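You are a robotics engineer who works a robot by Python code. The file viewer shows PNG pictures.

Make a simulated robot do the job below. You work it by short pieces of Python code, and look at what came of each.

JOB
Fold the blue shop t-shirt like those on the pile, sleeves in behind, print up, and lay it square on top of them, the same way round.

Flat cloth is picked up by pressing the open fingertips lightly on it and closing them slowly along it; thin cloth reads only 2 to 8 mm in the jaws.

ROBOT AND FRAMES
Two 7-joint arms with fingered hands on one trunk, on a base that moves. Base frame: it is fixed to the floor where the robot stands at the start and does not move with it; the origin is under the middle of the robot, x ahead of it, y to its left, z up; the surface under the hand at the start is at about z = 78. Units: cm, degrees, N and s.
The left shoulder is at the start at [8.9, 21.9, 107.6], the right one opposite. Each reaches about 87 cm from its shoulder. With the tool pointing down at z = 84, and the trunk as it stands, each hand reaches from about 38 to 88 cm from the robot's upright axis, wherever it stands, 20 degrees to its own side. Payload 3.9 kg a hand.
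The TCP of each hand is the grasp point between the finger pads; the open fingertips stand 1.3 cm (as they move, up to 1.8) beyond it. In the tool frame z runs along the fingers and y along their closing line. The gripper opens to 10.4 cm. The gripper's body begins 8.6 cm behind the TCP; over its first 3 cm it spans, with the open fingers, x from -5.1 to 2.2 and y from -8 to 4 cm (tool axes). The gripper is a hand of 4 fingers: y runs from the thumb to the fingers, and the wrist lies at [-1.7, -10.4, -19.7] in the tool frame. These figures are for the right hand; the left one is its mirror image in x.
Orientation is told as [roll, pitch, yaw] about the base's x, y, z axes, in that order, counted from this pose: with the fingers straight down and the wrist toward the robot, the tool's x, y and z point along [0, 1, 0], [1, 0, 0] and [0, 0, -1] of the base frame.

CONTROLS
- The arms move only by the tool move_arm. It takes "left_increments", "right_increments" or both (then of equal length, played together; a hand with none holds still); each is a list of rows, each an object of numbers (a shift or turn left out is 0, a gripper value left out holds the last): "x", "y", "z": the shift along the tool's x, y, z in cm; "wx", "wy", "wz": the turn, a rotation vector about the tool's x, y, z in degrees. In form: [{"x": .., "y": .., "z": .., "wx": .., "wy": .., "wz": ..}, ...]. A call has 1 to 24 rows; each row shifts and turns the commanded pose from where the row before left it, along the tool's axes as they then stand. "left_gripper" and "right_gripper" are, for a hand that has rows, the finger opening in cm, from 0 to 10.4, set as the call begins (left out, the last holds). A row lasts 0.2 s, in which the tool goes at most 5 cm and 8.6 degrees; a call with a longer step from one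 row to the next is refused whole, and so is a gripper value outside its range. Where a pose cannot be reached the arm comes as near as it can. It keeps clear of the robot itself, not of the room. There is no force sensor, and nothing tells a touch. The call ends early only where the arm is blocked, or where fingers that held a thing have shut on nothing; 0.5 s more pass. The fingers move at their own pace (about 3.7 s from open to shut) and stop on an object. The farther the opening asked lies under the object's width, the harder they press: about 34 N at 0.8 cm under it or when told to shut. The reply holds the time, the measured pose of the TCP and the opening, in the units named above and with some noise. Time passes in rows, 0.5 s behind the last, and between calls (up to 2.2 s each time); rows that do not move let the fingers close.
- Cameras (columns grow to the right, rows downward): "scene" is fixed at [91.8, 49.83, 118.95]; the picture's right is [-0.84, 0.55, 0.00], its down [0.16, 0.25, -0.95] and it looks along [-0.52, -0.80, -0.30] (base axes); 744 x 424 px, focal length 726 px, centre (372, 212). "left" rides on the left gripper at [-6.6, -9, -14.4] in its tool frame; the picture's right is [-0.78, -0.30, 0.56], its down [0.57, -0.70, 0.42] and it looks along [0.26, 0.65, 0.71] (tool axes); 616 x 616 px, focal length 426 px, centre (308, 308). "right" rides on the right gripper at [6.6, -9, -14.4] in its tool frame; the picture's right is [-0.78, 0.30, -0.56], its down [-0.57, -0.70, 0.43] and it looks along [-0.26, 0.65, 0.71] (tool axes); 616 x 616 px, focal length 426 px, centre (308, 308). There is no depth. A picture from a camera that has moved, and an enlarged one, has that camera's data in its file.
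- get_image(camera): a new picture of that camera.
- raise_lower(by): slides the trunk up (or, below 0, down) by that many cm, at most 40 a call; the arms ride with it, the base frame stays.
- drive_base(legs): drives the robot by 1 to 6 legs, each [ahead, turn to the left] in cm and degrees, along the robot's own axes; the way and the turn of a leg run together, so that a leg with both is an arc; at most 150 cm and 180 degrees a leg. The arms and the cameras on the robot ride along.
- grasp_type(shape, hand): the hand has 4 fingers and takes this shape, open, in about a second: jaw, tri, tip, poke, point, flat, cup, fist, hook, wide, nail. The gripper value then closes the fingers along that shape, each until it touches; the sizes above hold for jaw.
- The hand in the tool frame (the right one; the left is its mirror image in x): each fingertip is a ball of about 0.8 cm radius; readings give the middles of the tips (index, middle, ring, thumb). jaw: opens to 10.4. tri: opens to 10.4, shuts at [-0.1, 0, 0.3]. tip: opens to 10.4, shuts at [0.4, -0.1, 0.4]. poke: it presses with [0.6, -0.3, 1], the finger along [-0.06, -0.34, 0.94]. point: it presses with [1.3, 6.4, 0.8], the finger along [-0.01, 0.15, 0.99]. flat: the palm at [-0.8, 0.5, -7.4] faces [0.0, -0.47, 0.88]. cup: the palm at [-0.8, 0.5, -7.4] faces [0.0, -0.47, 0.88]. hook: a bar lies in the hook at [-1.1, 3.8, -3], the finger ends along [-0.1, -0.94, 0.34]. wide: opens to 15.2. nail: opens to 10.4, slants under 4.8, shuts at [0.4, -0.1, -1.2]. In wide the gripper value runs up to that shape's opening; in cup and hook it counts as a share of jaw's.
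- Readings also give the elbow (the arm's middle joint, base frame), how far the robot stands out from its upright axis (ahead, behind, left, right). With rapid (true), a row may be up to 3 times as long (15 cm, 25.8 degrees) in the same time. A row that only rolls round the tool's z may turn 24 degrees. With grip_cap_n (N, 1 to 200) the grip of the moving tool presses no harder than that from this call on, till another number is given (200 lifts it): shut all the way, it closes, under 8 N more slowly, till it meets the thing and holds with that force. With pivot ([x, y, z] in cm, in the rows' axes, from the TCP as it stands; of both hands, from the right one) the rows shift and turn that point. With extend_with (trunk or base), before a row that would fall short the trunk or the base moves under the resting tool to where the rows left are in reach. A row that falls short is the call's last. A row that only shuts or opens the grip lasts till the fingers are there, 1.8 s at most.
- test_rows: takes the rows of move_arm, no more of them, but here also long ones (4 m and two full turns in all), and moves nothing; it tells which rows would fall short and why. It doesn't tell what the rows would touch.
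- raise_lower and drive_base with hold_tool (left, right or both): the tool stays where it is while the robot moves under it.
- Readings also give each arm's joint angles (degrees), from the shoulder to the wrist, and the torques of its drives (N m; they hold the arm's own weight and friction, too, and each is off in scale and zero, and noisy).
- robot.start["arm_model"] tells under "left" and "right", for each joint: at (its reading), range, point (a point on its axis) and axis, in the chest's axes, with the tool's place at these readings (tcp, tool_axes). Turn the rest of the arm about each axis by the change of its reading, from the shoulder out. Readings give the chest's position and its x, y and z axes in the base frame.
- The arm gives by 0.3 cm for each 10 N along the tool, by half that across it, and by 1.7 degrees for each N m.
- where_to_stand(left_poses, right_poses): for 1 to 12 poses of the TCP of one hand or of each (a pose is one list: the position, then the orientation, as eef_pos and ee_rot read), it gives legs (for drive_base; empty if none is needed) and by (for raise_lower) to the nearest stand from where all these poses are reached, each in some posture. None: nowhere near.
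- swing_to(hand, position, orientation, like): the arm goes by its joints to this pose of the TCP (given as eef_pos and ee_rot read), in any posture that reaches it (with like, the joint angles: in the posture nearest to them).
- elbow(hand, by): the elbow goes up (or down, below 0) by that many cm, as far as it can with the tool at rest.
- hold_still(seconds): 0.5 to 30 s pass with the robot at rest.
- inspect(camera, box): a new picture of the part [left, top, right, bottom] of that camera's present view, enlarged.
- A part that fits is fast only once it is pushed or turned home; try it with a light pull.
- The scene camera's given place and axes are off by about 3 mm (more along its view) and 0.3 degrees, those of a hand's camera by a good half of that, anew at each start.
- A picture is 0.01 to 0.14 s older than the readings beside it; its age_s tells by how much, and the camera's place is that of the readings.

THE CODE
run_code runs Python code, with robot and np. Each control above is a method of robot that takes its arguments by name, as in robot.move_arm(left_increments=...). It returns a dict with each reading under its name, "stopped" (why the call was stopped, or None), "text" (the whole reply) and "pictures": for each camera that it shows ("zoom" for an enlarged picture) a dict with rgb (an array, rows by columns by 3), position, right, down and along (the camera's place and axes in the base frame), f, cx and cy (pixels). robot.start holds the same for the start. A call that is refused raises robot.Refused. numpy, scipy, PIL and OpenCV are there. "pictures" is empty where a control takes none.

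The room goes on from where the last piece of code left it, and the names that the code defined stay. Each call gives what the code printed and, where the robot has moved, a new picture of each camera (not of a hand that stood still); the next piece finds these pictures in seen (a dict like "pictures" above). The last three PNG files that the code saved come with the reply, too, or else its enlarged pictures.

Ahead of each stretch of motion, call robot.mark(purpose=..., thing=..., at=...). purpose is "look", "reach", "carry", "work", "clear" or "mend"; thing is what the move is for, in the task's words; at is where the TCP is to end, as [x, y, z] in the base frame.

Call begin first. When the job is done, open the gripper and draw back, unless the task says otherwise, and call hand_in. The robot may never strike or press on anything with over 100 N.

Request:
begin()

```text
The code runs in /workdir/runs/start0.
time: 0.0
left_eef_pos: [58.71, 15.58, 106.27]
left_ee_rot: [0.2, -0.1, 0.2]
left_gripper_width: 10.38
left_shape: jaw
left_fingertips: [[-1.17, 5.96, 0.22], [1.08, 6.0, 0.46], [3.51, 5.93, 0.02], [0.01, -6.0, 0.06]]
left_joint angles: [70.8, 63.0, -38.7, 115.4, 66.7, -96.8, 59.6]
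left_joint torques: [13.76, 7.34, 9.67, -0.27, -1.26, 0.41, 0.13]
left_elbow: [30.0, 41.91, 108.7]
right_eef_pos: [49.11, -32.44, 110.76]
right_ee_rot: [0.1, -0.3, -0.4]
right_gripper_width: 10.38
right_shape: jaw
right_fingertips: [[1.16, 5.91, 0.28], [-1.1, 6.04, 0.41], [-3.58, 5.89, 0.05], [-0.03, -5.97, 0.11]]
right_joint angles: [33.9, 85.4, 8.4, 124.0, 85.2, -97.7, 42.7]
right_joint torques: [8.85, 9.64, 6.75, -1.04, -0.72, 0.5, -0.04]
right_elbow: [16.4, -50.1, 108.02]
trunk travel left (down, up): [-51.6, 42.4]
robot x, y, heading: [-0.32, 0.14, -0.2]
stands out: [66.0, 24.0, 49.0, 57.0]
chest position: [0.03, 0.01, 106.28]
chest axes: [[1.0, 0.0, -0.0002], [0.0, 1.0, 0.0001], [0.0002, -0.0001, 1.0]]
at 0 s; pictures: scene, right, left
```

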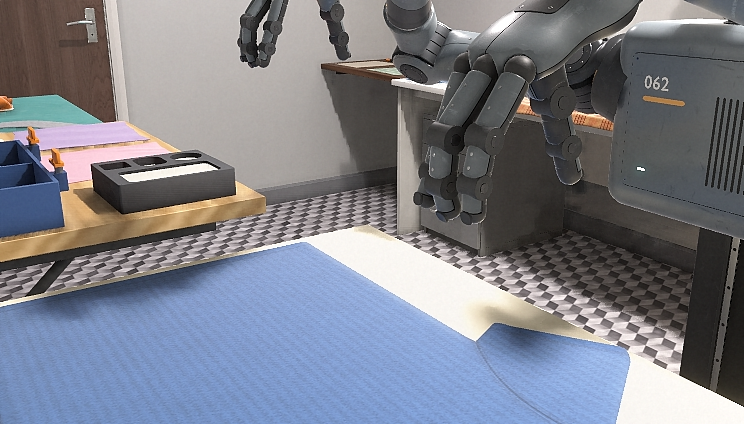

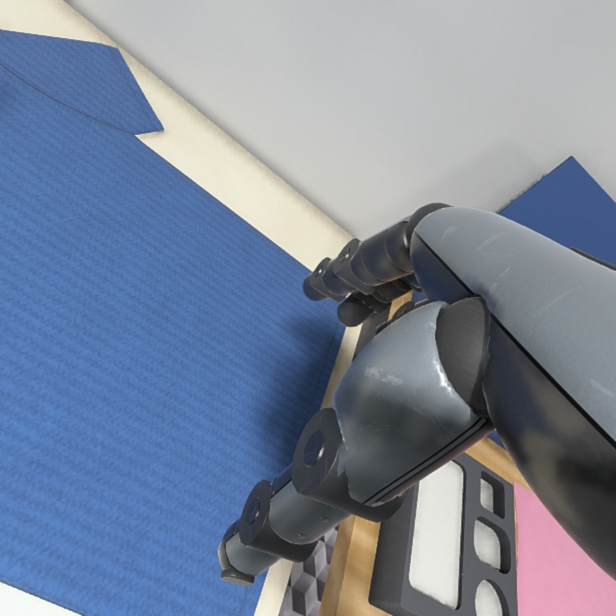

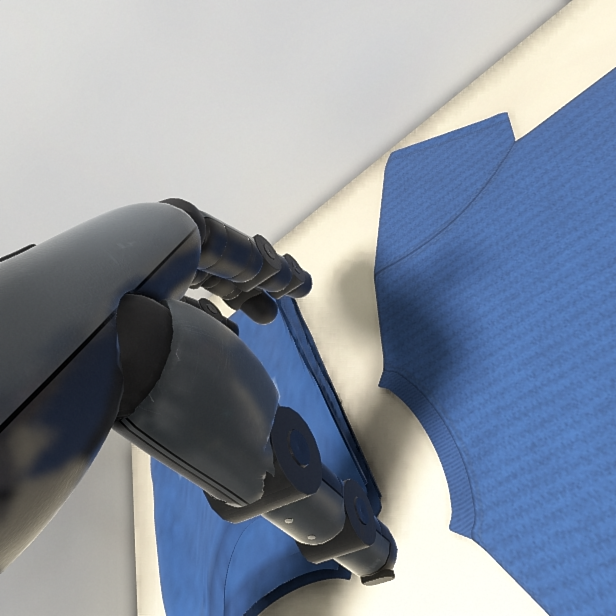

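```python
import numpy as np, cv2
from PIL import Image
print(robot.start.keys())
P=robot.start['pictures']
for k,p in P.items():
    print(k,{a:(np.round(b,3) if a!='rgb' else b.shape) for a,b in p.items() if not isinstance(b,str)})
print(robot.start['arm_model'])
def proj(p,X):
    X=np.asarray(X,float); d=X-np.array(p['position'])
    z=d@np.array(p['along'])
    return np.stack([p['cx']+p['f']*(d@np.array(p['right']))/z, p['cy']+p['f']*(d@np.array(p['down']))/z],-1), z
def ray(p,u,v):
    d=np.array(p['along'])+np.array(p['right'])*(u-p['cx'])/p['f']+np.array(p['down'])*(v-p['cy'])/p['f']
    return np.array(p['position'],float),d/np.linalg.norm(d)
def hit(p,u,v,z=78):
    o,d=ray(p,u,v); return o+d*(z-o[2])/d[2]
def ortho(p,z=78,xr=(15,115),yr=(-70,70),s=8,grid=True):
    xs=np.arange(xr[1],xr[0],-1/s); ys=np.arange(yr[1],yr[0],-1/s)
    X,Y=np.meshgrid(xs,ys,indexing='ij')
    uv,zz=proj(p,np.stack([X,Y,np.full_like(X,z)],-1))
    uv[zz<=0]=-10
    im=cv2.remap(np.ascontiguousarray(p['rgb']).astype(np.uint8),uv[...,0].astype(np.float32),uv[...,1].astype(np.float32),cv2.INTER_LINEAR)
    if grid: im=addgrid(im,xr,yr,s)
    return im
def addgrid(im,xr,yr,s,step=10):
    im=im.copy()
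    for x in range(int(np.ceil(xr[0]/step))*step,int(xr[1])+1,step):
        r=int(round((xr[1]-x)*s)); cv2.line(im,(0,r),(im.shape[1],r),(255,80,0),1); cv2.putText(im,str(x),(2,r-2),0,0.45,(255,0,0),1)
    for y in range(int(np.ceil(yr[0]/step))*step,int(yr[1])+1,step):
        c=int(round((yr[1]-y)*s)); cv2.line(im,(c,0),(c,im.shape[0]),(255,80,0),1); cv2.putText(im,str(y),(c+2,12),0,0.45,(255,0,0),1)
    return im
for k in P: Image.fromarray(ortho(P[k])).save(f'o_{k}.png')
```

```text
dict_keys(['stopped', 'text', 'time', 'left_eef_pos', 'left_ee_rot', 'left_gripper_width', 'left_shape', 'left_fingertips', 'left_joint angles', 'left_joint torques', 'left_elbow', 'right_eef_pos', 'right_ee_rot', 'right_gripper_width', 'right_shape', 'right_fingertips', 'right_joint angles', 'right_joint torques', 'right_elbow', 'trunk travel left (down, up)', 'robot x, y, heading', 'stands out', 'chest position', 'chest axes', 'pictures', 'arm_model'])
scene {'position': array([ 91.8 ,  49.83, 118.95]), 'right': array([-0.837,  0.547,  0.   ]), 'down': array([ 0.163,  0.25 , -0.954]), 'along': array([-0.522, -0.799, -0.298]), 'f': np.float64(726.2), 'cx': np.float64(372.0), 'cy': np.float64(212.0), 'age_s': np.float64(0.02), 'rgb': (424, 744, 3)}
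right {'position': array([ 40.14, -25.77, 125.1 ]), 'right': array([ 0.287, -0.779,  0.557]), 'down': array([-0.704, -0.566, -0.43 ]), 'along': array([ 0.65 , -0.269, -0.711]), 'f': np.float64(425.5), 'cx': np.float64(308.0), 'cy': np.float64(308.0), 'age_s': np.float64(0.019), 'rgb': (616, 616, 3)}
left {'position': array([ 49.79,   8.85, 120.63]), 'right': array([-0.293, -0.776, -0.559]), 'down': array([-0.703,  0.571, -0.424]), 'along': array([ 0.648,  0.269, -0.712]), 'f': np.float64(425.5), 'cx': np.float64(308.0), 'cy': np.float64(308.0), 'age_s': np.float64(0.021), 'rgb': (616, 616, 3)}
{'left': {'at': [70.77, 63.04, -38.69, 115.39, 66.68, -96.81, 59.59], 'range': [[-66.0, 170.0], [-23.0, 147.0], [-147.0, 147.0], [2.0, 144.0], [-164.0, 164.0], [-115.0, 115.0], [-172.0, 172.0]], 'point': [[6.98, 15.36, 0.01], [8.92, 21.9, 1.32], [14.63, 28.44, 1.26], [29.96, 41.93, 2.41], [36.23, 33.87, 7.26], [48.17, 17.15, 19.64], [51.49, 17.18, 15.26]], 'axis': [[0.0001, -0.9554, -0.2955], [0.3292, -0.279, 0.9021], [-0.6576, -0.7533, 0.007], [0.3231, -0.2905, -0.9007], [-0.3328, 0.856, -0.3955], [-0.6856, -0.5076, -0.5218], [-0.6034, -0.0046, 0.7974]], 'slides': [False, False, False, False, False, False, False], 'tcp': [58.66, 15.57, 0.01], 'tool_axes': [[-0.0042, 1.0, 0.0026], [1.0, 0.0042, 0.0021], [0.002, 0.0026, -1.0]]}, 'right': {'at': [33.94, 85.43, 8.39, 123.95, 85.24, -97.74, 42.66], 'range': [[-66.0, 170.0], [-23.0, 147.0], [-147.0, 147.0], [2.0, 144.0], [-164.0, 164.0], [-115.0, 115.0], [-172.0, 172.0]], 'point': [[6.98, -15.35, 0.01], [8.13, -22.2, 0.34], [9.92, -30.68, 0.18], [16.33, -50.05, 1.73], [23.56, -44.96, 8.77], [38.49, -34.07, 24.06], [41.82, -34.08, 19.69]], 'axis': [[-0.0001, -0.9553, 0.2956], [-0.8295, -0.165, -0.5336], [0.207, -0.9782, -0.0192], [-0.6342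, -0.1491, 0.7586], [0.5023, 0.6664, 0.5509], [0.5331, -0.7404, 0.4095], [0.607, -0.0026, -0.7947]], 'slides': [False, False, False, False, False, False, False], 'tcp': [49.07, -32.42, 4.48], 'tool_axes': [[0.0074, 1.0, 0.0024], [1.0, -0.0074, 0.0065], [0.0065, 0.0023, -1.0]]}}
at 0 s; pictures: o_scene.png, o_right.png, o_left.png
```

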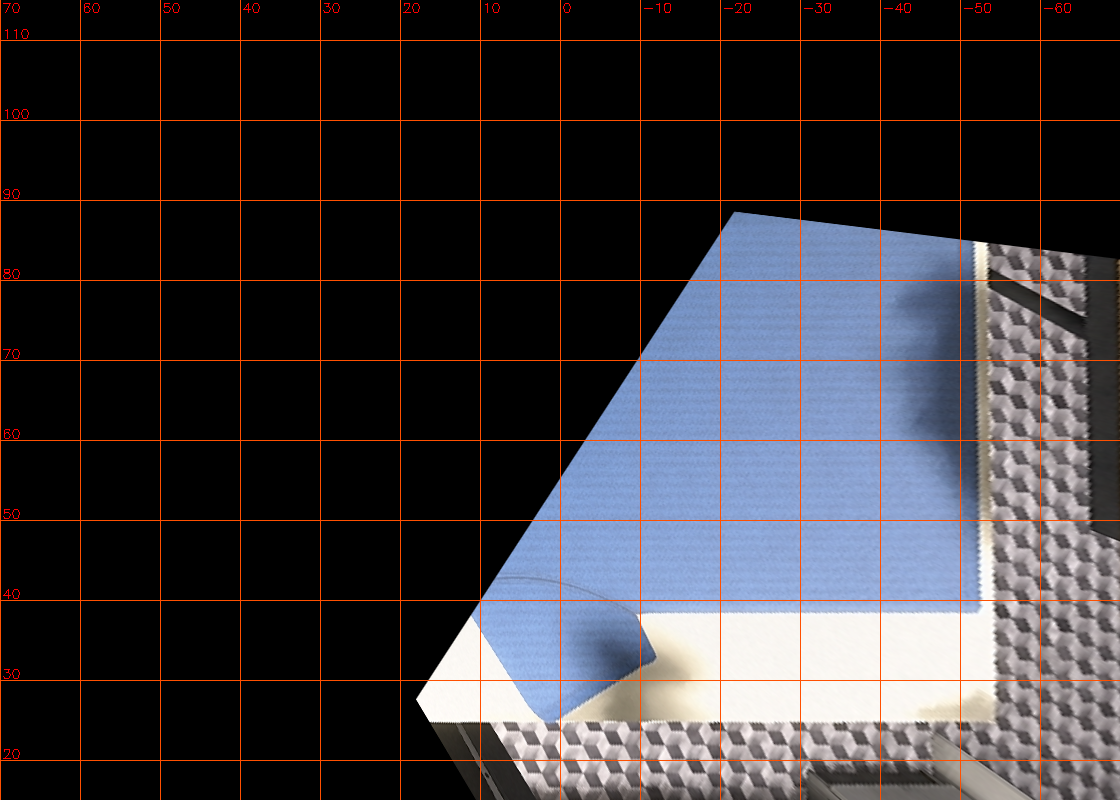

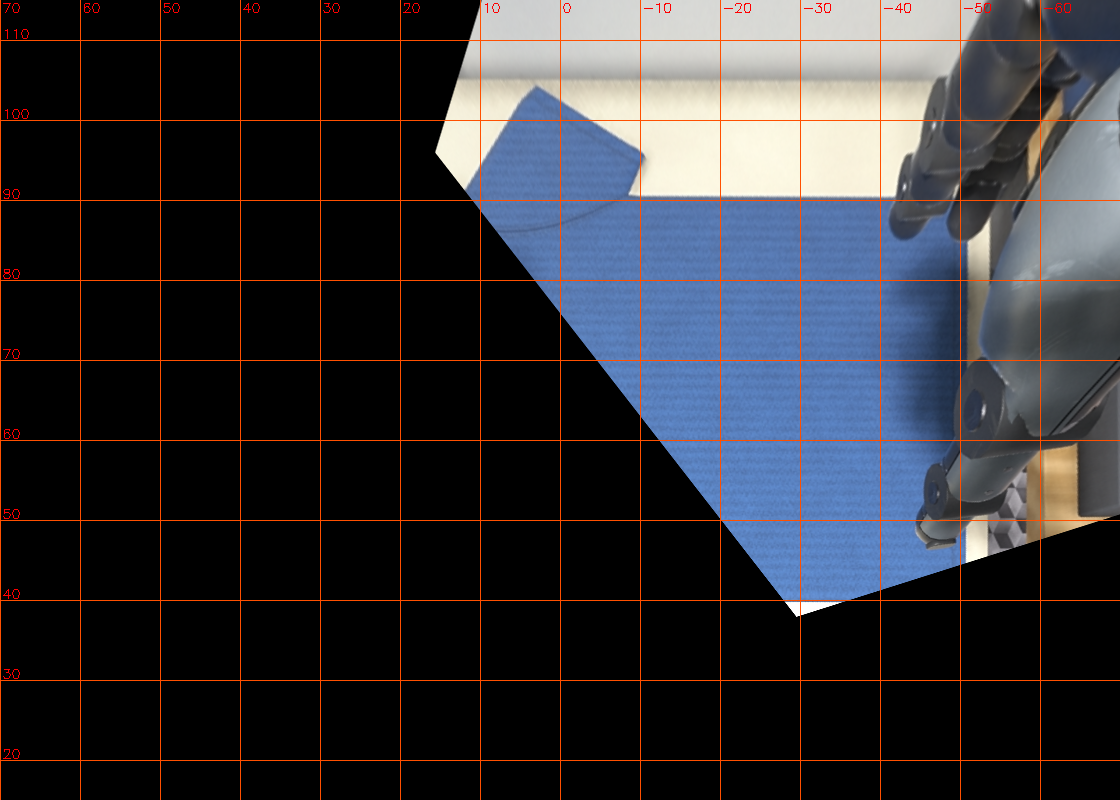

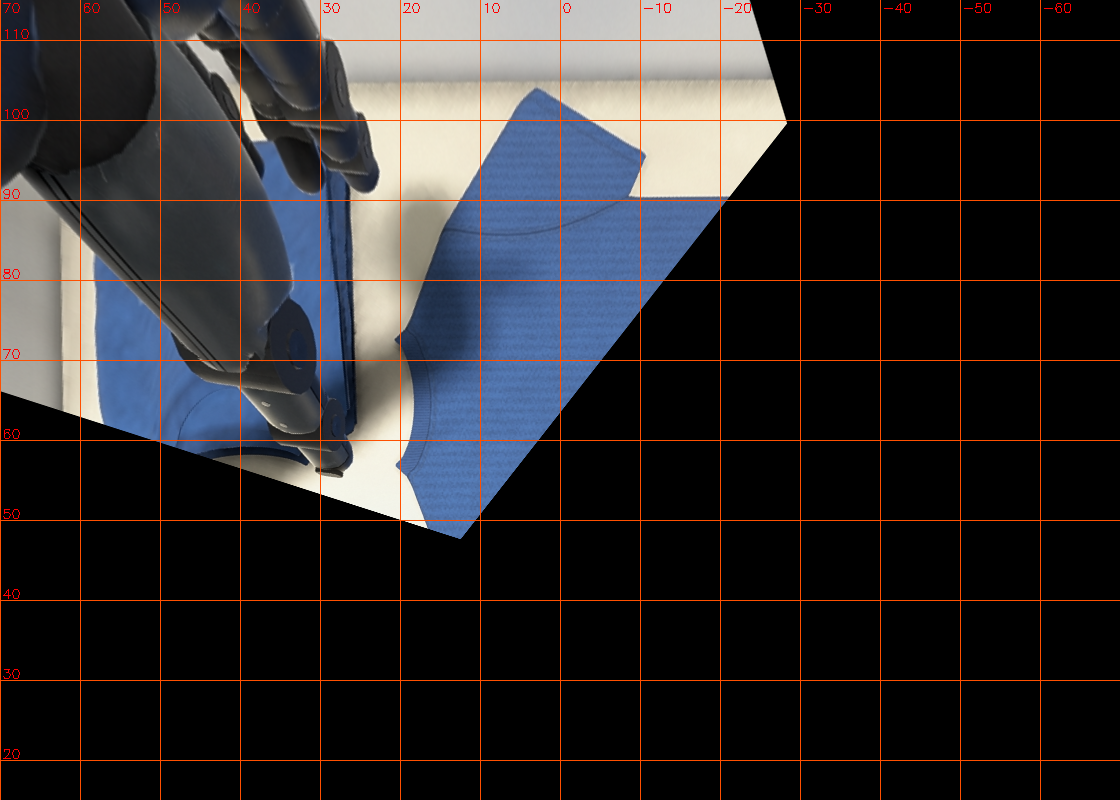

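```python
r1=robot.inspect(camera='left',box=[110,270,456,616])
Image.fromarray(r1['pictures']['zoom']['rgb']).save('z1.png')
r2=robot.inspect(camera='left',box=[340,340,560,560])
Image.fromarray(r2['pictures']['zoom']['rgb']).save('z2.png')
r3=robot.inspect(camera='left',box=[260,270,410,530])
Image.fromarray(r3['pictures']['zoom']['rgb']).save('z3.png')
print(r1['text']); print({a:(np.round(b,3) if a!='rgb' else b.shape) for a,b in r1['pictures']['zoom'].items()})
```

```text
1.78 times; it has an f, cx and cy of its own
{'position': array([ 49.79,   8.85, 120.63]), 'right': array([-0.293, -0.776, -0.559]), 'down': array([-0.703,  0.571, -0.424]), 'along': array([ 0.648,  0.269, -0.712]), 'f': np.float64(757.5), 'cx': np.float64(352.5), 'cy': np.float64(67.7), 'age_s': np.float64(0.021), 'rgb': (616, 616, 3)}
at 0 s; pictures: z1.png, z2.png, z3.png
```

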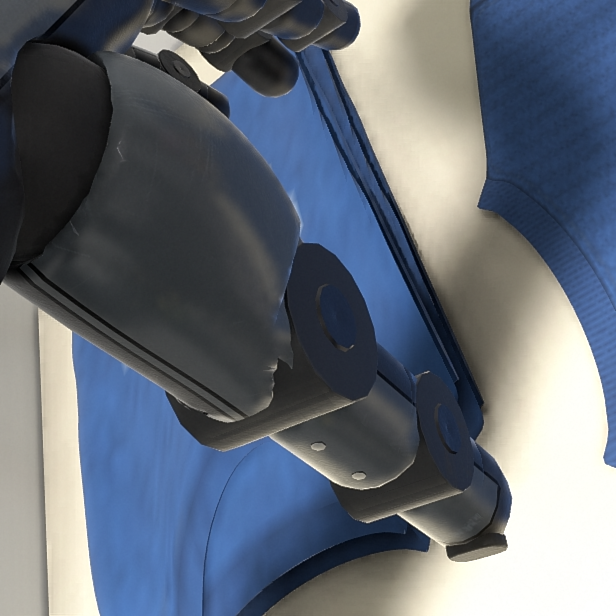

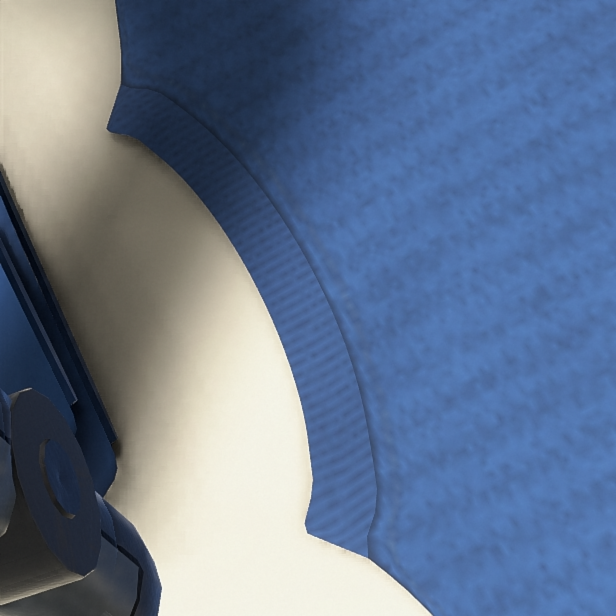

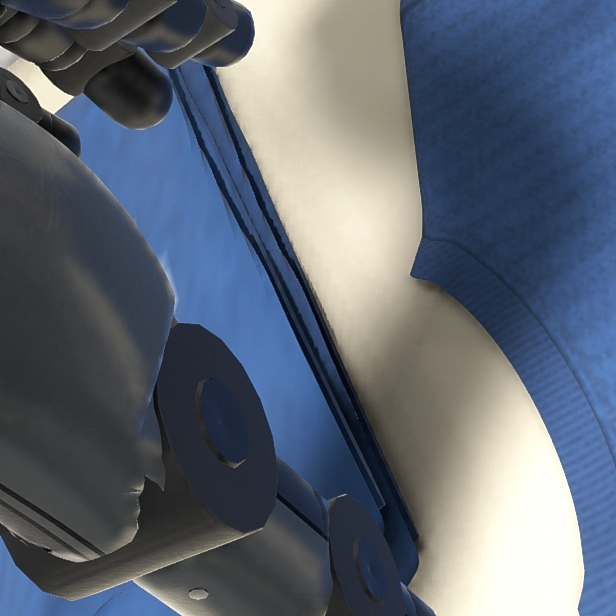

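```python
from scipy.spatial.transform import Rotation as Rot, Slerp
from scipy.optimize import least_squares
def tri(obs):
    A=np.zeros((3,3));b=np.zeros(3)
    for p,u,v in obs:
        o,d=ray(p,u,v);M=np.eye(3)-np.outer(d,d);A+=M;b+=M@o
    X=np.linalg.solve(A,b)
    return X,[float(np.linalg.norm(np.cross(X-ray(p,u,v)[0],ray(p,u,v)[1]))) for p,u,v in obs]
za=robot.inspect(camera='scene',box=[0,90,300,300])['pictures']['zoom']
zb=robot.inspect(camera='right',box=[330,380,566,616])['pictures']['zoom']
zc=robot.inspect(camera='right',box=[80,30,200,150])['pictures']['zoom']
zd=robot.inspect(camera='left',box=[380,70,540,230])['pictures']['zoom']
Image.fromarray(za['rgb']).save('z1.png');Image.fromarray(zb['rgb']).save('z2.png')
Image.fromarray(np.hstack([zc['rgb'],zd['rgb']])).save('z3.png')
print(za['rgb'].shape)
```

```text
(424, 744, 3)
at 0 s; pictures: z1.png, z2.png, z3.png
```

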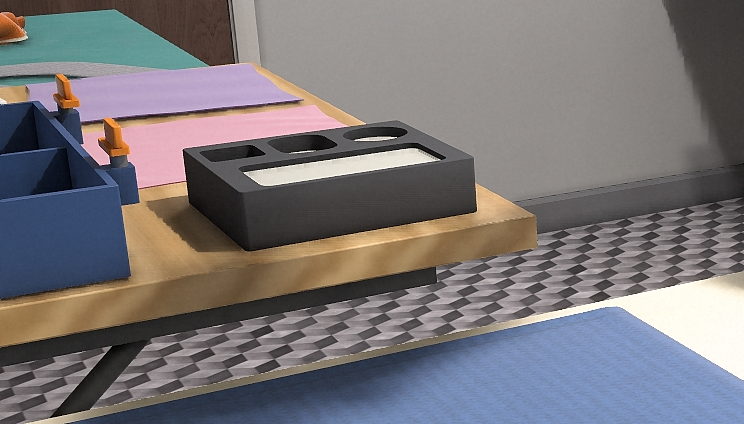

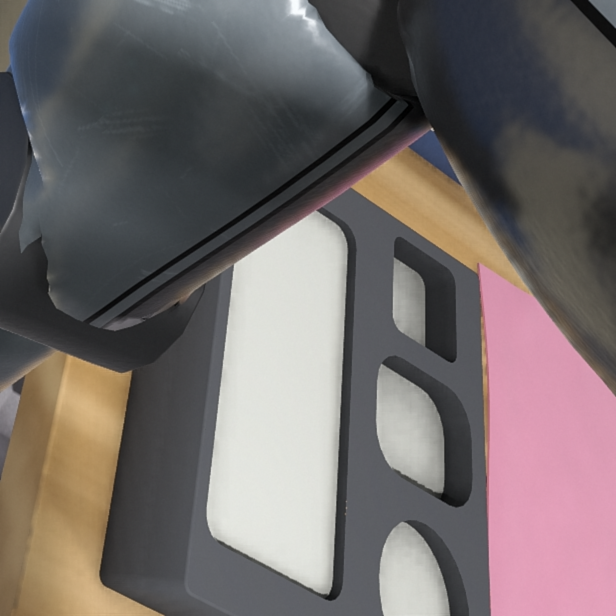

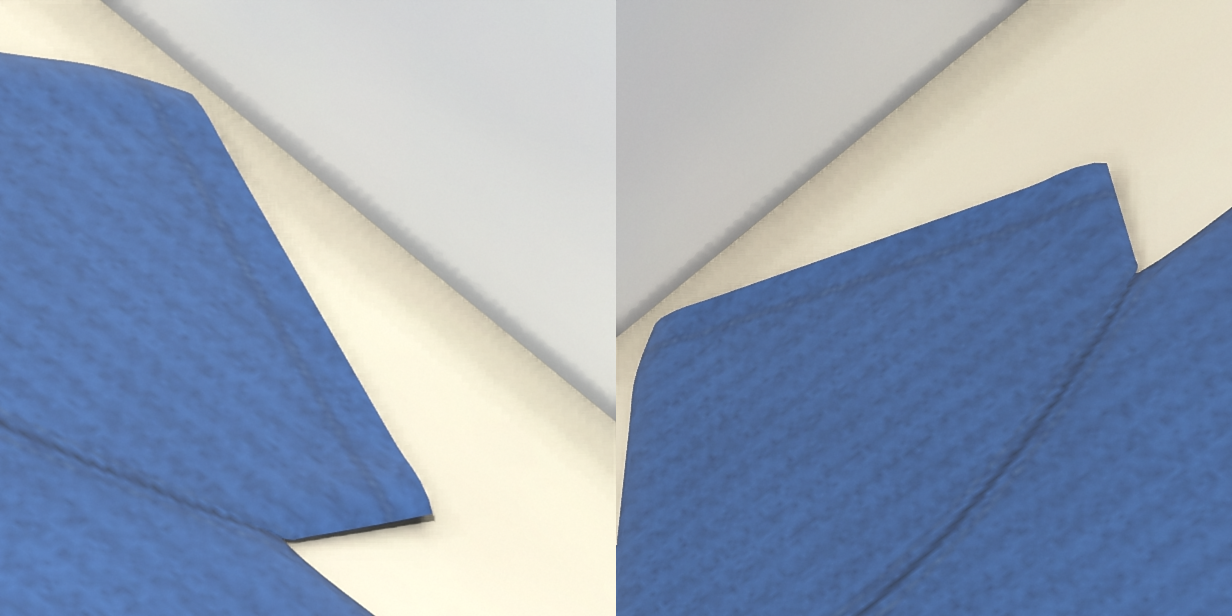

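```python
print('sleeve low corner',tri([(zc,431,516),(zd,1106-616,163)]))
print('underarm',tri([(zc,287,541),(zd,1137-616,272)]))
print('sleeve tip',tri([(zc,192,94),(zd,658-616,320)]))
print('box bottom near corner',tri([(za,476,212),(zb,102,580)]))
print('box top near corner',tri([(za,474,158),(zb,187,592)]))
S=P['scene']
zt=tri([(za,476,212),(zb,102,580)])[0][2]
for nm,uv in dict(deskcorner=(537,216),deskleft=(0,318),bluebox=(130,277),boxfar=(248,251)).items(): print(nm,hit(za,*uv,z=zt).round(1))
for nm,uv in dict(hemnear=(304,242),under=(476,340),slow=(494,323),stip=(630,351),tcorner=(367,226)).items(): print(nm,hit(S,*uv,z=78.3).round(1))
# chest / column under the assumption of their y
def hity(p,u,v,y):
    o,d=ray(p,u,v); return o+d*(y-o[1])/d[1]
for y in (10,15): print('chest',y,hity(S,610,200,y).round(1),hity(S,625,25,y).round(1))
for y in (0,5,8): print('col',y,hity(S,700,235,y).round(1),hity(S,682,375,y).round(1))
AM=robot.start['arm_model']
R0=np.array([[0,1,0],[1,0,0],[0,0,-1]],float).T
def Rof(rpy): return Rot.from_euler('xyz',rpy,degrees=True).as_matrix()@R0
def rpyof(R): return Rot.from_matrix(R@R0.T).as_euler('xyz',degrees=True)
def fk(h,q):
    m=AM[h];R=np.eye(3);t=np.zeros(3);pts=[]
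    for i in range(7):
        a=np.array(m['axis'][i]);a/=np.linalg.norm(a);p=np.array(m['point'][i])
        pts.append(R@p+t)
        Ri=Rot.from_rotvec(a*np.radians(q[i]-m['at'][i])).as_matrix()
        t=R@(p-Ri@p)+t;R=R@Ri
    return R@np.array(m['tcp'])+t,R@np.array(m['tool_axes']).T,np.array(pts)
def ik(h,pos,R,q0,base=(0,0,0),cz=106.28,w=0.01):
    Rb=Rot.from_euler('z',base[2],degrees=True).as_matrix();c=np.array([base[0],base[1],cz])
    pl=Rb.T@(np.array(pos)-c);Rl=Rb.T@R
    rg=np.array(AM[h]['range']);q0=np.clip(np.array(q0,float),rg[:,0]+2.1,rg[:,1]-2.1)
    def f(q):
        p,Rq,_=fk(h,q)
        return np.r_[p-pl,Rot.from_matrix(Rq@Rl.T).as_rotvec()*30,(q-q0)*w]
    s=least_squares(f,q0,bounds=(rg[:,0]+2,rg[:,1]-2))
    p,Rq,pts=fk(h,s.x)
    return s.x,np.linalg.norm(s.fun[:6]),pts@Rb.T+c
for h in AM: print(h,np.linalg.norm(np.diff(fk(h,AM[h]['at'])[2][[1,3,5]],axis=0),axis=1))
print(robot.where_to_stand(left_poses=[[30,2,79.3,0,0,-90],[50,2,99,0,0,-90],[72,2,81,0,0,-90]],right_poses=[[40,-48,79.3,0,0,90],[50,-48,90,0,0,90],[61,-48,81,0,0,90]]))
print(robot.where_to_stand(left_poses=[[30,2,79.3,0,0,0],[50,2,99,0,0,0],[72,2,81,0,0,0]],right_poses=[[40,-48,79.3,0,0,0],[50,-48,90,0,0,0],[61,-48,81,0,0,0]]))
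print(robot.where_to_stand(left_poses=[[98,2,79.3,0,0,0],[78,2,99,0,0,0],[58,2,81,0,0,0]],right_poses=[[87,-48,79.3,0,0,0],[78,-48,90,0,0,0],[69,-48,81,0,0,0]]))
```

```text
sleeve low corner (array([ 95.42106806, -10.66684903,  78.0466118 ]), [0.0313176643359018, 0.03131766433590233])
underarm (array([90.85685761, -8.64976483, 77.82266985]), [0.11068046270697529, 0.1106804627069995])
sleeve tip (array([104.39171799,   3.0398785 ,  77.79474142]), [0.12957208829395628, 0.12957208829394934])
box bottom near corner (array([ 48.42666907, -57.64952684,  86.47938549]), [0.2908560185837364, 0.2908560185837241])
box top near corner (array([ 48.31650252, -57.64756788,  90.95240219]), [0.2843956236508724, 0.2843956236508838])
deskcorner [ 44.8 -53.3  86.5]
deskleft [ 83.8 -50.6  86.5]
bluebox [ 75.1 -54.8  86.5]
boxfar [ 66.6 -56.4  86.5]
hemnear [ 39.2 -51.3  78.3]
under [38.4 -9.2 78.3]
slow [ 33.4 -11.4  78.3]
stip [25.2  2.7 78.3]
tcorner [ 25.9 -52.7  78.3]
chest 10 [ 40.8  10.  100.9] [ 41.2  10.  115.8]
chest 15 [ 47.2  15.  103.2] [ 47.5  15.  116.2]
col 0 [ 9.9  0.  88.9] [ 9.5  0.  68.9]
col 5 [18.1  5.  91.9] [17.7  5.  73.9]
col 8 [23.1  8.  93.7] [22.7  8.  76.9]
left [29.07009804 35.24947375]
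right [29.06535051 35.28533548]
{'stopped': None, 'text': 'legs: [[0.0, -45.0], [21.21, 0.0], [0.0, 45.0]]\nby: 10.0', 'legs': [[0.0, -45.0], [21.21, 0.0], [0.0, 45.0]], 'by': 10.0, 'pictures': {}}
{'stopped': None, 'text': 'legs: [[15.0, 0.0]]\nby: 20.0', 'legs': [[15.0, 0.0]], 'by': 20.0, 'pictures': {}}
{'stopped': None, 'text': 'legs: [[0.0, -51.3], [48.02, 0.0], [0.0, 51.3]]\nby: 0.0', 'legs': [[0.0, -51.3], [48.02, 0.0], [0.0, 51.3]], 'by': 0.0, 'pictures': {}}
at 0 s; pictures: scene
```

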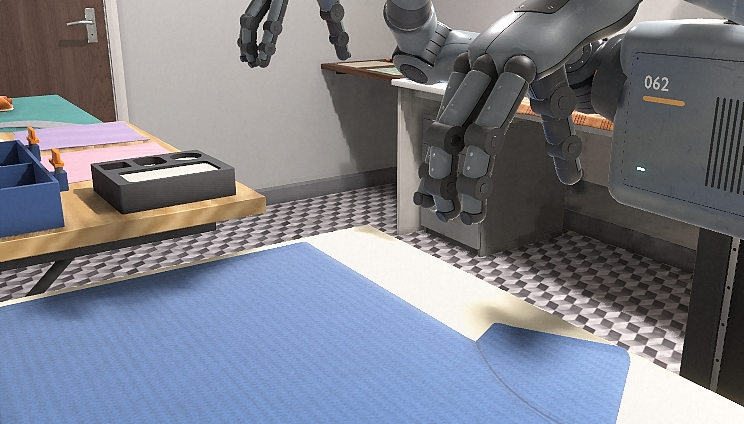

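```python
Image.fromarray(ortho(P['right'],z=86.3,xr=(35,115),yr=(-80,-30),s=10)).save('z1.png')
state=dict(robot.start)
def cur(h): return np.array(state[h+'_eef_pos'],float),Rof(state[h+'_ee_rot'])
def torows(p0,R0_,poses):
    rows=[];p=np.array(p0,float);R=R0_
    for q,Rq in poses:
        d=R.T@(np.array(q)-p);w=Rot.from_matrix(R.T@Rq).as_rotvec(degrees=True)
        rows.append(dict(x=float(d[0]),y=float(d[1]),z=float(d[2]),wx=float(w[0]),wy=float(w[1]),wz=float(w[2])))
        p=np.array(q,float);R=Rq
    return rows
def T(h,wps):
    p,R=cur(h)
    return robot.test_rows(**{h+'_increments':torows(p,R,[(w[:3],Rof(w[3:])) for w in wps])})['text']
for yaw in (0,-30,-60,-90,30):
    print('L',yaw,T('left',[[45,8,100,0,0,yaw/2],[31,1,86,0,0,yaw],[31,1,79.3,0,0,yaw],[38,1,93,0,0,yaw],[51,1,98,0,0,yaw],[64,1,93,0,0,yaw],[70,1,81,0,0,yaw]]))
for yaw in (0,-30,-60,30):
    print('R',yaw,T('right',[[42,-46,90,0,0,yaw],[42,-46,79.3,0,0,yaw],[50,-46,88,0,0,yaw],[59,-46,81,0,0,yaw]]))
```

```text
L 0 left hand would fall short: row 2, 3, 4 (row 2: joint 4, 6 at its end (1 is at the shoulder); short by 19.9 cm and 0.0 degrees; another posture of the arm reaches the last pose; with extend_with the robot looks for a place from which the rows are in reach)
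left fingertips at the last pose, as now bent (base frame): [[75.9, -0.2, 80.7], [76.0, 2.1, 80.6], [76.0, 4.5, 81.0], [64.0, 1.0, 80.9]]
L -30 left hand would fall short: row 2, 3, 4 (row 2: joint 4, 6 at its end (1 is at the shoulder); short by 19.5 cm and 14.0 degrees; another posture of the arm reaches the last pose; with extend_with the robot looks for a place from which the rows are in reach)
left fingertips at the last pose, as now bent (base frame): [[74.5, -3.0, 80.7], [75.7, -1.1, 80.6], [76.9, 1.0, 81.0], [64.8, 4.0, 80.9]]
L -60 left hand would fall short: row 2, 3, 4 (row 2: joint 4, 6 at its end (1 is at the shoulder); short by 17.9 cm and 26.0 degrees; another posture of the arm reaches the last pose; with extend_with the robot looks for a place from which the rows are in reach)
left fingertips at the last pose, as now bent (base frame): [[71.9, -4.7, 80.7], [73.9, -3.7, 80.6], [76.0, -2.5, 81.0], [67.0, 6.2, 80.9]]
L -90 left hand would fall short: row 2, 3 (row 2: joint 4, 5 at its end (1 is at the shoulder); short by 6.0 cm and 13.0 degrees; another posture of the arm reaches the last pose; with extend_with the robot looks for a place from which the rows are in reach)
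left fingertips at the last pose, as now bent (base frame): [[68.8, -4.9, 80.7], [71.1, -5.0, 80.6], [73.5, -5.0, 81.0], [70.0, 7.0, 80.9]]
L 30 left hand would fall short: row 2, 3, 4 (row 2: joint 4, 6 at its end (1 is at the shoulder); short by 18.9 cm and 13.0 degrees; another posture of the arm reaches the last pose; with extend_with the robot looks for a place from which the rows are in reach)
left fingertips at the last pose, as now bent (base frame): [[75.7, 2.9, 80.7], [74.6, 4.9, 80.6], [73.4, 7.0, 81.0], [64.8, -2.0, 80.9]]
R 0 every row is in reach
right fingertips at the last pose, as now bent (base frame): [[64.9, -44.8, 80.7], [65.0, -47.1, 80.6], [64.9, -49.5, 81.0], [53.0, -46.0, 80.9]]
R -30 every row is in reach
right fingertips at the last pose, as now bent (base frame): [[64.7, -47.9, 80.7], [63.7, -49.9, 80.6], [62.4, -52.0, 81.0], [53.8, -43.0, 80.9]]
R -60 every row is in reach
right fingertips at the last pose, as now bent (base frame): [[63.0, -50.5, 80.7], [61.1, -51.7, 80.6], [58.9, -52.8, 81.0], [56.0, -40.8, 80.9]]
R 30 every row is in reach
right fingertips at the last pose, as now bent (base frame): [[63.5, -42.0, 80.7], [64.8, -43.9, 80.6], [65.9, -46.1, 81.0], [53.8, -49.0, 80.9]]
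at 0 s; pictures: scene, z1.png
```

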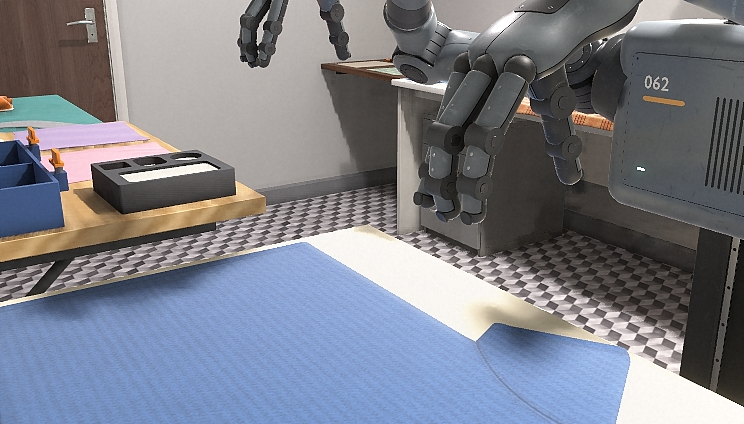

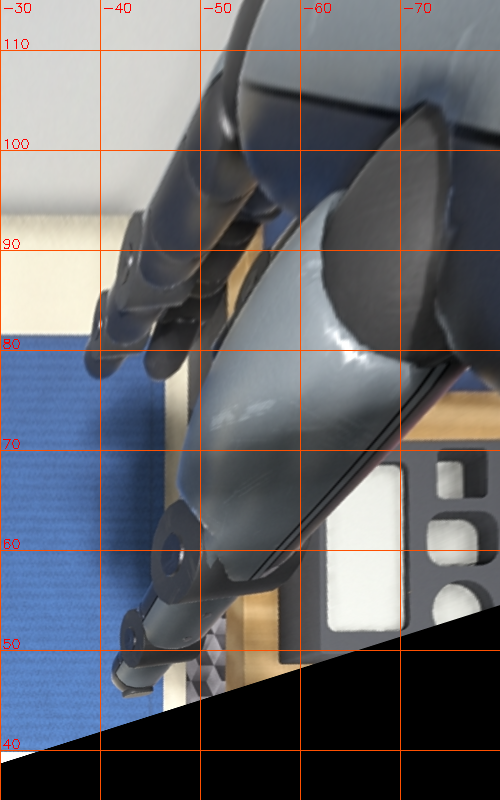

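```python
def dense(wps,n=4):
    out=[]
    for a,b in zip(wps[:-1],wps[1:]):
        a=np.array(a,float);b=np.array(b,float)
        for t in np.linspace(0,1,n+1)[1:]: out.append(a+(b-a)*t)
    return out
def track(h,wps,base=(0,0,0),cz=106.28,q0=None,verbose=False,n=3):
    q=np.array(state[h+'_joint angles'] if q0 is None else q0,float);res=[];rg=np.array(AM[h]['range'])
    for i,w in enumerate(dense(wps,n)):
        q,e,pts=ik(h,w[:3],Rof(w[3:]),q,base,cz)
        if i%n==n-1:
            res.append((round(e,1),q.round(0),pts[3].round(0),pts[5].round(0)))
            if verbose: print(np.round(w,0),res[-1])
    return res
for bx,up in ((0,10),(0,15),(0,20),(0,25),(-5,10),(-5,15)):
  for yaw in (0,-30,-60,-90):
    s=[58.7+bx,15.6,106.3+up,0,0,0]
    r=track('left',[s,[42,8,100,0,0,yaw*.7],[30,0,86,0,0,yaw],[30,0,79.3,0,0,yaw],[37,0,93,0,0,yaw],[51,0,98,0,0,yaw],[64,0,93,0,0,yaw],[71,0,81,0,0,yaw]],(bx,0,0),106.28+up)
    print(bx,up,yaw,[float(a[0]) for a in r],'q4',[int(a[1][3]) for a in r],'q5',[int(a[1][4]) for a in r],'q6',[int(a[1][5]) for a in r])
```

```text
0 10 0 [3.0, 0.0, 0.0, 0.0, 0.0, 0.0, 0.0] q4 [142, 136, 129, 133, 113, 86, 57] q5 [30, -42, -40, -34, -21, -11, -8] q6 [-113, -99, -87, -110, -109, -91, -66]
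0 10 -30 [2.1, 0.0, 0.0, 0.0, 0.0, 0.0, 0.0] q4 [142, 141, 134, 136, 116, 88, 57] q5 [17, -32, -27, -28, -10, 0, 6] q6 [-113, -81, -68, -100, -106, -89, -64]
0 10 -60 [1.3, 0.0, 0.0, 0.0, 0.0, 0.0, 0.0] q4 [142, 142, 136, 137, 115, 83, 45] q5 [33, -11, -5, -2, 20, 27, 34] q6 [-113, -96, -84, -112, -112, -94, -69]
0 10 -90 [0.3, 0.0, 0.0, 0.0, 0.0, 0.0, 2.1] q4 [142, 142, 135, 136, 108, 69, 21] q5 [67, 29, 28, 46, 55, 57, 83] q6 [-94, -107, -95, -113, -112, -96, -70]
0 15 0 [0.3, 0.0, 0.0, 0.0, 0.0, 0.0, 0.0] q4 [142, 133, 124, 134, 117, 88, 53] q5 [0, -30, -30, -17, -1, 6, 7] q6 [-113, -98, -88, -108, -105, -86, -59]
0 15 -30 [0.2, 0.0, 0.0, 0.0, 0.0, 0.0, 0.0] q4 [142, 138, 128, 137, 117, 87, 51] q5 [1, -24, -23, -15, -1, 8, 14] q6 [-109, -76, -63, -94, -99, -82, -55]
0 15 -60 [0.3, 0.0, 0.0, 0.0, 0.0, 0.0, 0.1] q4 [142, 140, 131, 136, 114, 80, 32] q5 [20, 1, 4, 7, 18, 26, 38] q6 [-109, -85, -73, -101, -106, -88, -60]
0 15 -90 [0.2, 0.0, 0.0, 0.0, 0.0, 0.0, 3.3] q4 [142, 139, 131, 135, 108, 67, 21] q5 [64, 39, 37, 51, 62, 64, 88] q6 [-81, -87, -77, -97, -99, -87, -65]
0 20 0 [0.1, 0.0, 0.0, 0.0, 0.0, 0.0, 0.0] q4 [142, 128, 118, 132, 117, 86, 43] q5 [7, -23, -25, -10, 8, 14, 16] q6 [-102, -94, -84, -101, -97, -77, -49]
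0 20 -30 [0.2, 0.0, 0.0, 0.0, 0.0, 0.0, 0.0] q4 [142, 133, 121, 136, 119, 87, 43] q5 [9, -18, -21, -3, 16, 24, 32] q6 [-94, -70, -59, -83, -86, -69, -43]
0 20 -60 [0.2, 0.0, 0.0, 0.0, 0.0, 0.0, 0.9] q4 [142, 136, 125, 136, 116, 80, 21] q5 [30, 10, 9, 23, 39, 46, 76] q6 [-88, -68, -57, -81, -86, -72, -46]
0 20 -90 [0.0, 0.0, 0.0, 0.0, 0.0, 0.0, 4.8] q4 [142, 136, 125, 134, 109, 64, 21] q5 [63, 45, 41, 65, 85, 92, 91] q6 [-56, -51, -45, -56, -64, -66, -59]
0 25 0 [0.0, 0.0, 0.0, 0.0, 0.0, 0.0, 0.1] q4 [141, 123, 110, 128, 116, 83, 24] q5 [12, -15, -18, -2, 17, 23, 35] q6 [-88, -91, -82, -94, -86, -67, -35]
0 25 -30 [0.0, 0.0, 0.0, 0.0, 0.0, 0.0, 0.2] q4 [142, 126, 113, 132, 118, 85, 25] q5 [17, -16, -21, 2, 27, 38, 64] q6 [-71, -65, -56, -70, -65, -50, -25]
0 25 -60 [0.0, 0.0, 0.0, 0.0, 0.0, 0.0, 2.8] q4 [141, 128, 116, 133, 115, 78, 21] q5 [32, 6, 1, 25, 53, 71, 91] q6 [-57, -48, -39, -52, -51, -45, -38]
0 25 -90 [0.0, 0.0, 0.0, 0.0, 0.0, 0.0, 6.6] q4 [138, 128, 116, 128, 105, 57, 21] q5 [55, 42, 40, 60, 84, 94, 91] q6 [-50, -45, -38, -50, -58, -62, -54]
-5 10 0 [0.0, 0.0, 0.0, 0.0, 0.0, 0.0, 0.0] q4 [142, 139, 131, 136, 113, 81, 40] q5 [44, -3, -8, 12, 25, 27, 30] q6 [-98, -108, -97, -112, -102, -81, -54]
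-5 10 -30 [0.1, 0.0, 0.0, 0.0, 0.0, 0.0, 0.0] q4 [142, 141, 133, 136, 112, 79, 35] q5 [48, -6, -9, 8, 22, 27, 36] q6 [-86, -90, -77, -101, -98, -78, -50]
-5 10 -60 [0.0, 0.0, 0.0, 0.0, 0.0, 0.0, 1.9] q4 [140, 142, 135, 135, 108, 69, 21] q5 [64, 21, 18, 35, 46, 50, 81] q6 [-70, -87, -75, -98, -96, -79, -52]
-5 10 -90 [0.0, 0.0, 0.0, 0.0, 0.0, 0.0, 6.0] q4 [134, 140, 133, 131, 99, 45, 21] q5 [81, 64, 57, 81, 92, 94, 91] q6 [-69, -62, -56, -68, -76, -77, -65]
-5 15 0 [0.0, 0.0, 0.0, 0.0, 0.0, 0.0, 0.1] q4 [141, 135, 125, 135, 114, 80, 27] q5 [35, 2, -3, 18, 33, 36, 46] q6 [-92, -99, -91, -100, -90, -71, -42]
-5 15 -30 [0.0, 0.0, 0.0, 0.0, 0.0, 0.0, 0.4] q4 [141, 138, 128, 137, 115, 80, 23] q5 [41, 0, -6, 19, 38, 44, 66] q6 [-77, -77, -67, -83, -78, -62, -36]
-5 15 -60 [0.0, 0.0, 0.0, 0.0, 0.0, 0.0, 3.2] q4 [139, 139, 129, 136, 111, 70, 21] q5 [55, 25, 18, 46, 68, 77, 90] q6 [-65, -58, -50, -61, -62, -57, -45]
-5 15 -90 [0.0, 0.0, 0.0, 0.0, 0.0, 0.1, 7.1] q4 [134, 135, 126, 128, 98, 40, 21] q5 [75, 59, 54, 76, 90, 94, 91] q6 [-63, -56, -51, -63, -71, -74, -61]
at 0 s; pictures: none, as the robot has not moved
```

```python
CAM={}
for h in ('left','right'):
    p,R=cur(h);c=P[h]
    CAM[h]=dict(pos=R.T@(np.array(c['position'])-p),right=R.T@np.array(c['right']),down=R.T@np.array(c['down']),along=R.T@np.array(c['along']))
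def camat(h,pose):
    R=Rof(pose[3:]);c=CAM[h]
    return dict(position=np.array(pose[:3])+R@c['pos'],right=R@c['right'],down=R@c['down'],along=R@c['along'],f=425.5,cx=308,cy=308)
pile=np.array([[58,26,81],[96,26,81],[96,55,81],[58,55,81]])
ims=[]
for pose in ([47,-35,124,0,0,45],[47,-35,124,0,0,55],[47,-33,126,0,-10,50]):
    uv,_=proj(camat('right',pose),pile);print(pose,uv.round(0).tolist())
    im=P['right']['rgb'].copy();cv2.polylines(im,[uv.astype(np.int32)],True,(255,0,0),2);ims.append(im)
    print(track('right',[[49,-32.4,128.8,0,0,0],pose,[44,-44,100,0,0,40],[43,-46,79.3,0,0,35],[50,-46,88,0,0,20],[58,-46,81,0,0,20]],cz=124.3))
Image.fromarray(np.hstack(ims)).save('z1.png')
```

```text
[47, -35, 124, 0, 0, 45] [[92.0, 107.0], [274.0, 143.0], [236.0, 49.0], [61.0, -12.0]]
[(np.float64(0.0), array([  24.,   70.,   23.,  116.,  100., -103.,   -7.]), array([ 17., -49., 118.]), array([ 41., -44., 144.])), (np.float64(0.0), array([-10.,  49.,  28., 118.,  79., -88., -32.]), array([  5., -45., 106.]), array([ 37., -52., 120.])), (np.float64(0.0), array([-14.,  37.,  15., 100.,  67., -68., -49.]), array([  3., -40., 102.]), array([ 35., -53.,  99.])), (np.float64(0.0), array([ -5.,  39.,  15., 104.,  56., -71., -24.]), array([  7., -41., 102.]), array([ 41., -51., 108.])), (np.float64(0.0), array([ 11.,  36.,   5.,  79.,  53., -62., -31.]), array([ 16., -39., 102.]), array([ 49., -51., 101.]))]
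[47, -35, 124, 0, 0, 55] [[157.0, 131.0], [320.0, 181.0], [296.0, 94.0], [147.0, 28.0]]
[(np.float64(0.0), array([  28.,   69.,   21.,  112.,  104., -106.,  -15.]), array([ 18., -49., 118.]), array([ 42., -45., 144.])), (np.float64(0.0), array([-10.,  49.,  29., 118.,  79., -89., -32.]), array([  5., -45., 106.]), array([ 37., -52., 120.])), (np.float64(0.0), array([-14.,  37.,  15., 100.,  66., -68., -49.]), array([  3., -40., 102.]), array([ 35., -53.,  99.])), (np.float64(0.0), array([ -5.,  38.,  15., 104.,  55., -72., -24.]), array([  8., -41., 102.]), array([ 41., -51., 108.])), (np.float64(0.0), array([ 11.,  36.,   6.,  79.,  52., -62., -32.]), array([ 16., -39., 102.]), array([ 49., -51., 101.]))]
[47, -33, 126, 0, -10, 50] [[85.0, 190.0], [256.0, 227.0], [223.0, 145.0], [67.0, 89.0]]
[(np.float64(0.0), array([  24.,   64.,   28.,  117.,  102., -100.,   -9.]), array([ 18., -48., 116.]), array([ 39., -45., 144.])), (np.float64(0.0), array([ -9.,  48.,  29., 118.,  78., -90., -32.]), array([  5., -45., 106.]), array([ 37., -52., 120.])), (np.float64(0.0), array([-14.,  36.,  16., 100.,  66., -69., -50.]), array([  3., -40., 102.]), array([ 35., -53.,  99.])), (np.float64(0.0), array([ -4.,  38.,  15., 104.,  55., -72., -25.]), array([  8., -41., 102.]), array([ 41., -51., 108.])), (np.float64(0.0), array([ 12.,  35.,   6.,  79.,  52., -63., -32.]), array([ 16., -39., 102.]), array([ 49., -51., 101.]))]
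at 0 s; pictures: z1.png
```

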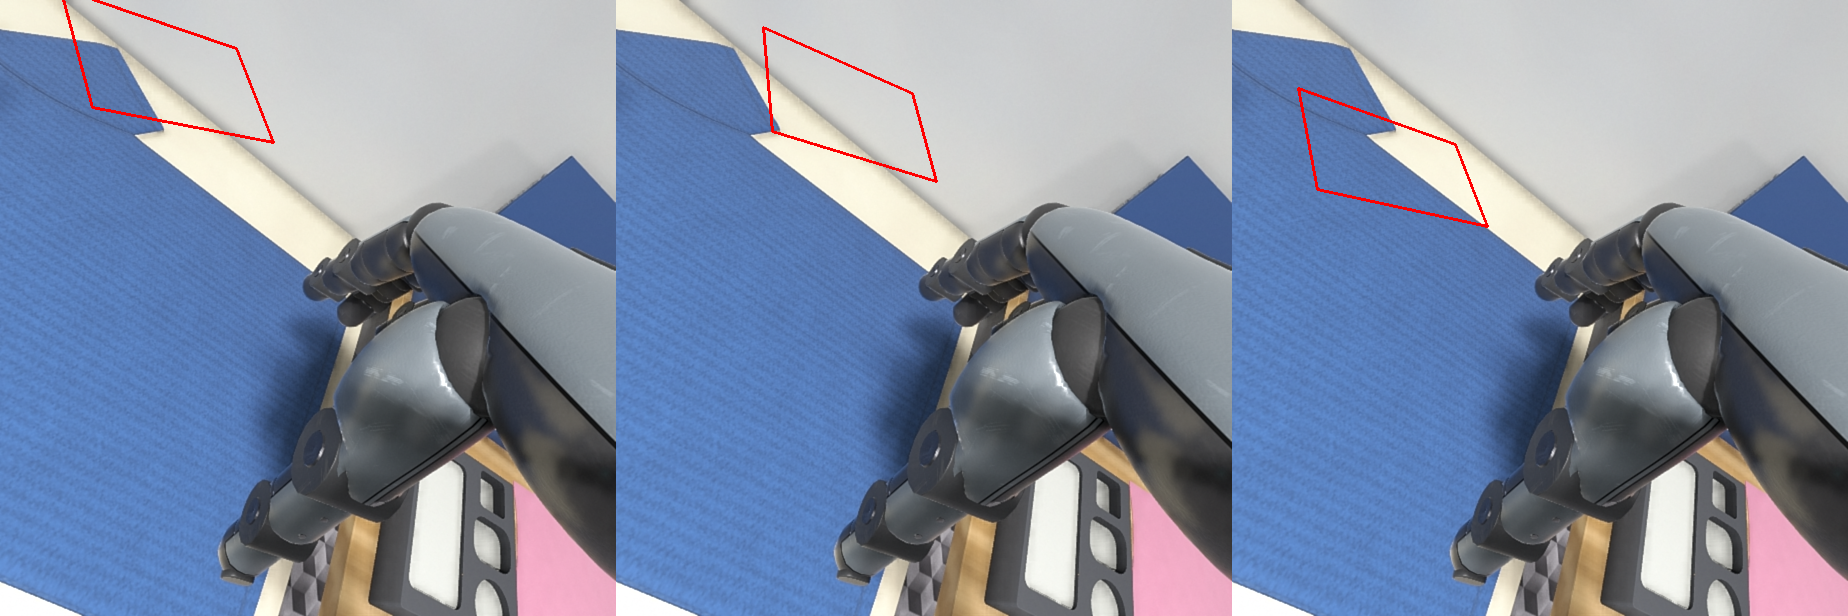

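```python
from scipy.interpolate import PchipInterpolator, CubicSpline
cmd={}
def upd(r):
    for k,v in r.items():
        if k not in('pictures',): state[k]=v
    return r
def sync(*hs):
    for h in hs or ('left','right'): cmd[h]=cur(h)
def cpose(h): return np.r_[cmd[h][0],rpyof(cmd[h][1])]
def brief(r=None):
    r=state
    print('t',r['time'],'stopped',r['stopped'],'base',r['robot x, y, heading'],'chest',r['chest position'])
    for h in('left','right'): print(h,r[h+'_eef_pos'],r[h+'_ee_rot'],'w',r[h+'_gripper_width'],'q',r[h+'_joint angles'],'tq',r[h+'_joint torques'],'el',r[h+'_elbow'])
def curve(h,wps):
    W=np.array([cpose(h)]+[list(w) for w in wps],float)
    W[:,5]=np.degrees(np.unwrap(np.radians(W[:,5])))
    d=np.maximum(np.linalg.norm(np.diff(W[:,:3],axis=0),axis=1),np.linalg.norm(np.diff(W[:,3:],axis=0),axis=1)*0.55)+1e-4
    s=np.r_[0,np.cumsum(d)]
    f=PchipInterpolator(s/s[-1],W,axis=0)
    return f,s[-1]
def ease(n,a=0.25):
    t=np.linspace(0,1,400);v=np.minimum(1,np.minimum(t,1-t)/a*0.75+0.25);s=np.cumsum(v);s=(s-s[0])/(s[-1]-s[0])
    return np.interp(np.linspace(0,1,n+1)[1:],t,s)
def plan(left=None,right=None,step=3.0,n=None):
    cs={h:curve(h,w) for h,w in(('left',left),('right',right)) if w is not None}
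    if n is None: n=max(2,int(np.ceil(max(c[1] for c in cs.values())/step)))
    return {h:c[0](ease(n)) for h,c in cs.items()}
def rowsof(pl):
    return {h:torows(*cmd[h],[(w[:3],Rof(w[3:])) for w in W]) for h,W in pl.items()}
def check(pl):
    rw=rowsof(pl);n=len(next(iter(rw.values())))
    for h in rw:
        print(h,n,'rows, max step',round(max(np.linalg.norm([r['x'],r['y'],r['z']]) for r in rw[h]),2),round(max(np.linalg.norm([r['wx'],r['wy'],r['wz']]) for r in rw[h]),2))
    if n>24:
        idx=np.unique(np.linspace(0,n-1,24).round().astype(int));rw=rowsof({h:np.array(W)[idx] for h,W in pl.items()})
    print(robot.test_rows(**{h+'_increments':r for h,r in rw.items()})['text'])
def run(pl,lg=None,rg=None,**kw):
    n=len(next(iter(pl.values())))
    for i in range(0,n,24):
        part={h:np.array(W)[i:i+24] for h,W in pl.items()}
        a={h+'_increments':r for h,r in rowsof(part).items()}
        if i==0:
            if lg is not None: a['left_gripper']=lg
            if rg is not None: a['right_gripper']=rg
        r=upd(robot.move_arm(**a,**kw))
        for h,W in part.items(): cmd[h]=(W[-1][:3].copy(),Rof(W[-1][3:]))
        if r['stopped']:
            print('STOPPED',r['stopped']);print(r['text']);sync(*pl.keys());break
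    return r
robot.mark(purpose='reach',thing='near side of the blue t-shirt',at=[49.1,-32.4,128.8])
r=upd(robot.raise_lower(by=18));sync();brief()
robot.mark(purpose='reach',thing='near hem corner of the blue t-shirt',at=[47,-35,124])
pl=plan(right=[[47,-35,124,0,-5,48]]);check(pl)
r=run(pl,rg=6.0);brief()
R1=r['pictures']['right'] if 'right' in r['pictures'] else robot.get_image(camera='right')['pictures']['right']
```

```text
t 2.8 stopped None base [-0.32, 0.14, -0.2] chest [0.07, -0.01, 124.34]
left [58.78, 15.56, 124.16] [0.2, -0.1, 0.3] w 10.38 q [70.5, 63.0, -38.6, 115.4, 66.5, -96.8, 59.6] tq [14.13, 6.92, 9.98, -0.58, -1.17, 0.33, 0.06] el [29.99, 41.91, 126.59]
right [49.18, -32.46, 128.66] [0.1, -0.3, -0.4] w 10.38 q [33.8, 85.3, 8.4, 124.0, 85.1, -97.7, 42.7] tq [9.04, 10.29, 6.95, -1.35, -0.71, 0.49, -0.07] el [16.4, -50.12, 126.01]
right 9 rows, max step 0.78 6.65
every row is in reach
right fingertips at the last pose, as now bent (base frame): [[50.0, -29.8, 124.3], [51.7, -31.2, 124.2], [53.5, -32.9, 124.6], [42.9, -39.4, 123.5]]
t 5.0 stopped None base [-0.32, 0.14, -0.2] chest [-0.0, -0.01, 124.29]
left [58.72, 15.57, 124.26] [0.2, -0.1, 0.3] w 10.38 q [70.6, 62.9, -38.6, 115.4, 66.6, -96.8, 59.5] tq [14.05, 6.83, 9.75, -0.38, -1.26, 0.4, 0.12] el [29.99, 41.91, 126.59]
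right [46.89, -34.97, 124.06] [0.0, -5.0, 48.1] w 6.08 q [20.4, 69.0, 27.1, 115.9, 102.7, -99.4, -10.7] tq [8.01, 11.32, 6.35, 1.34, -0.23, 0.69, -0.04] el [16.11, -49.21, 117.18]
at 5 s; pictures: scene, right, left
```

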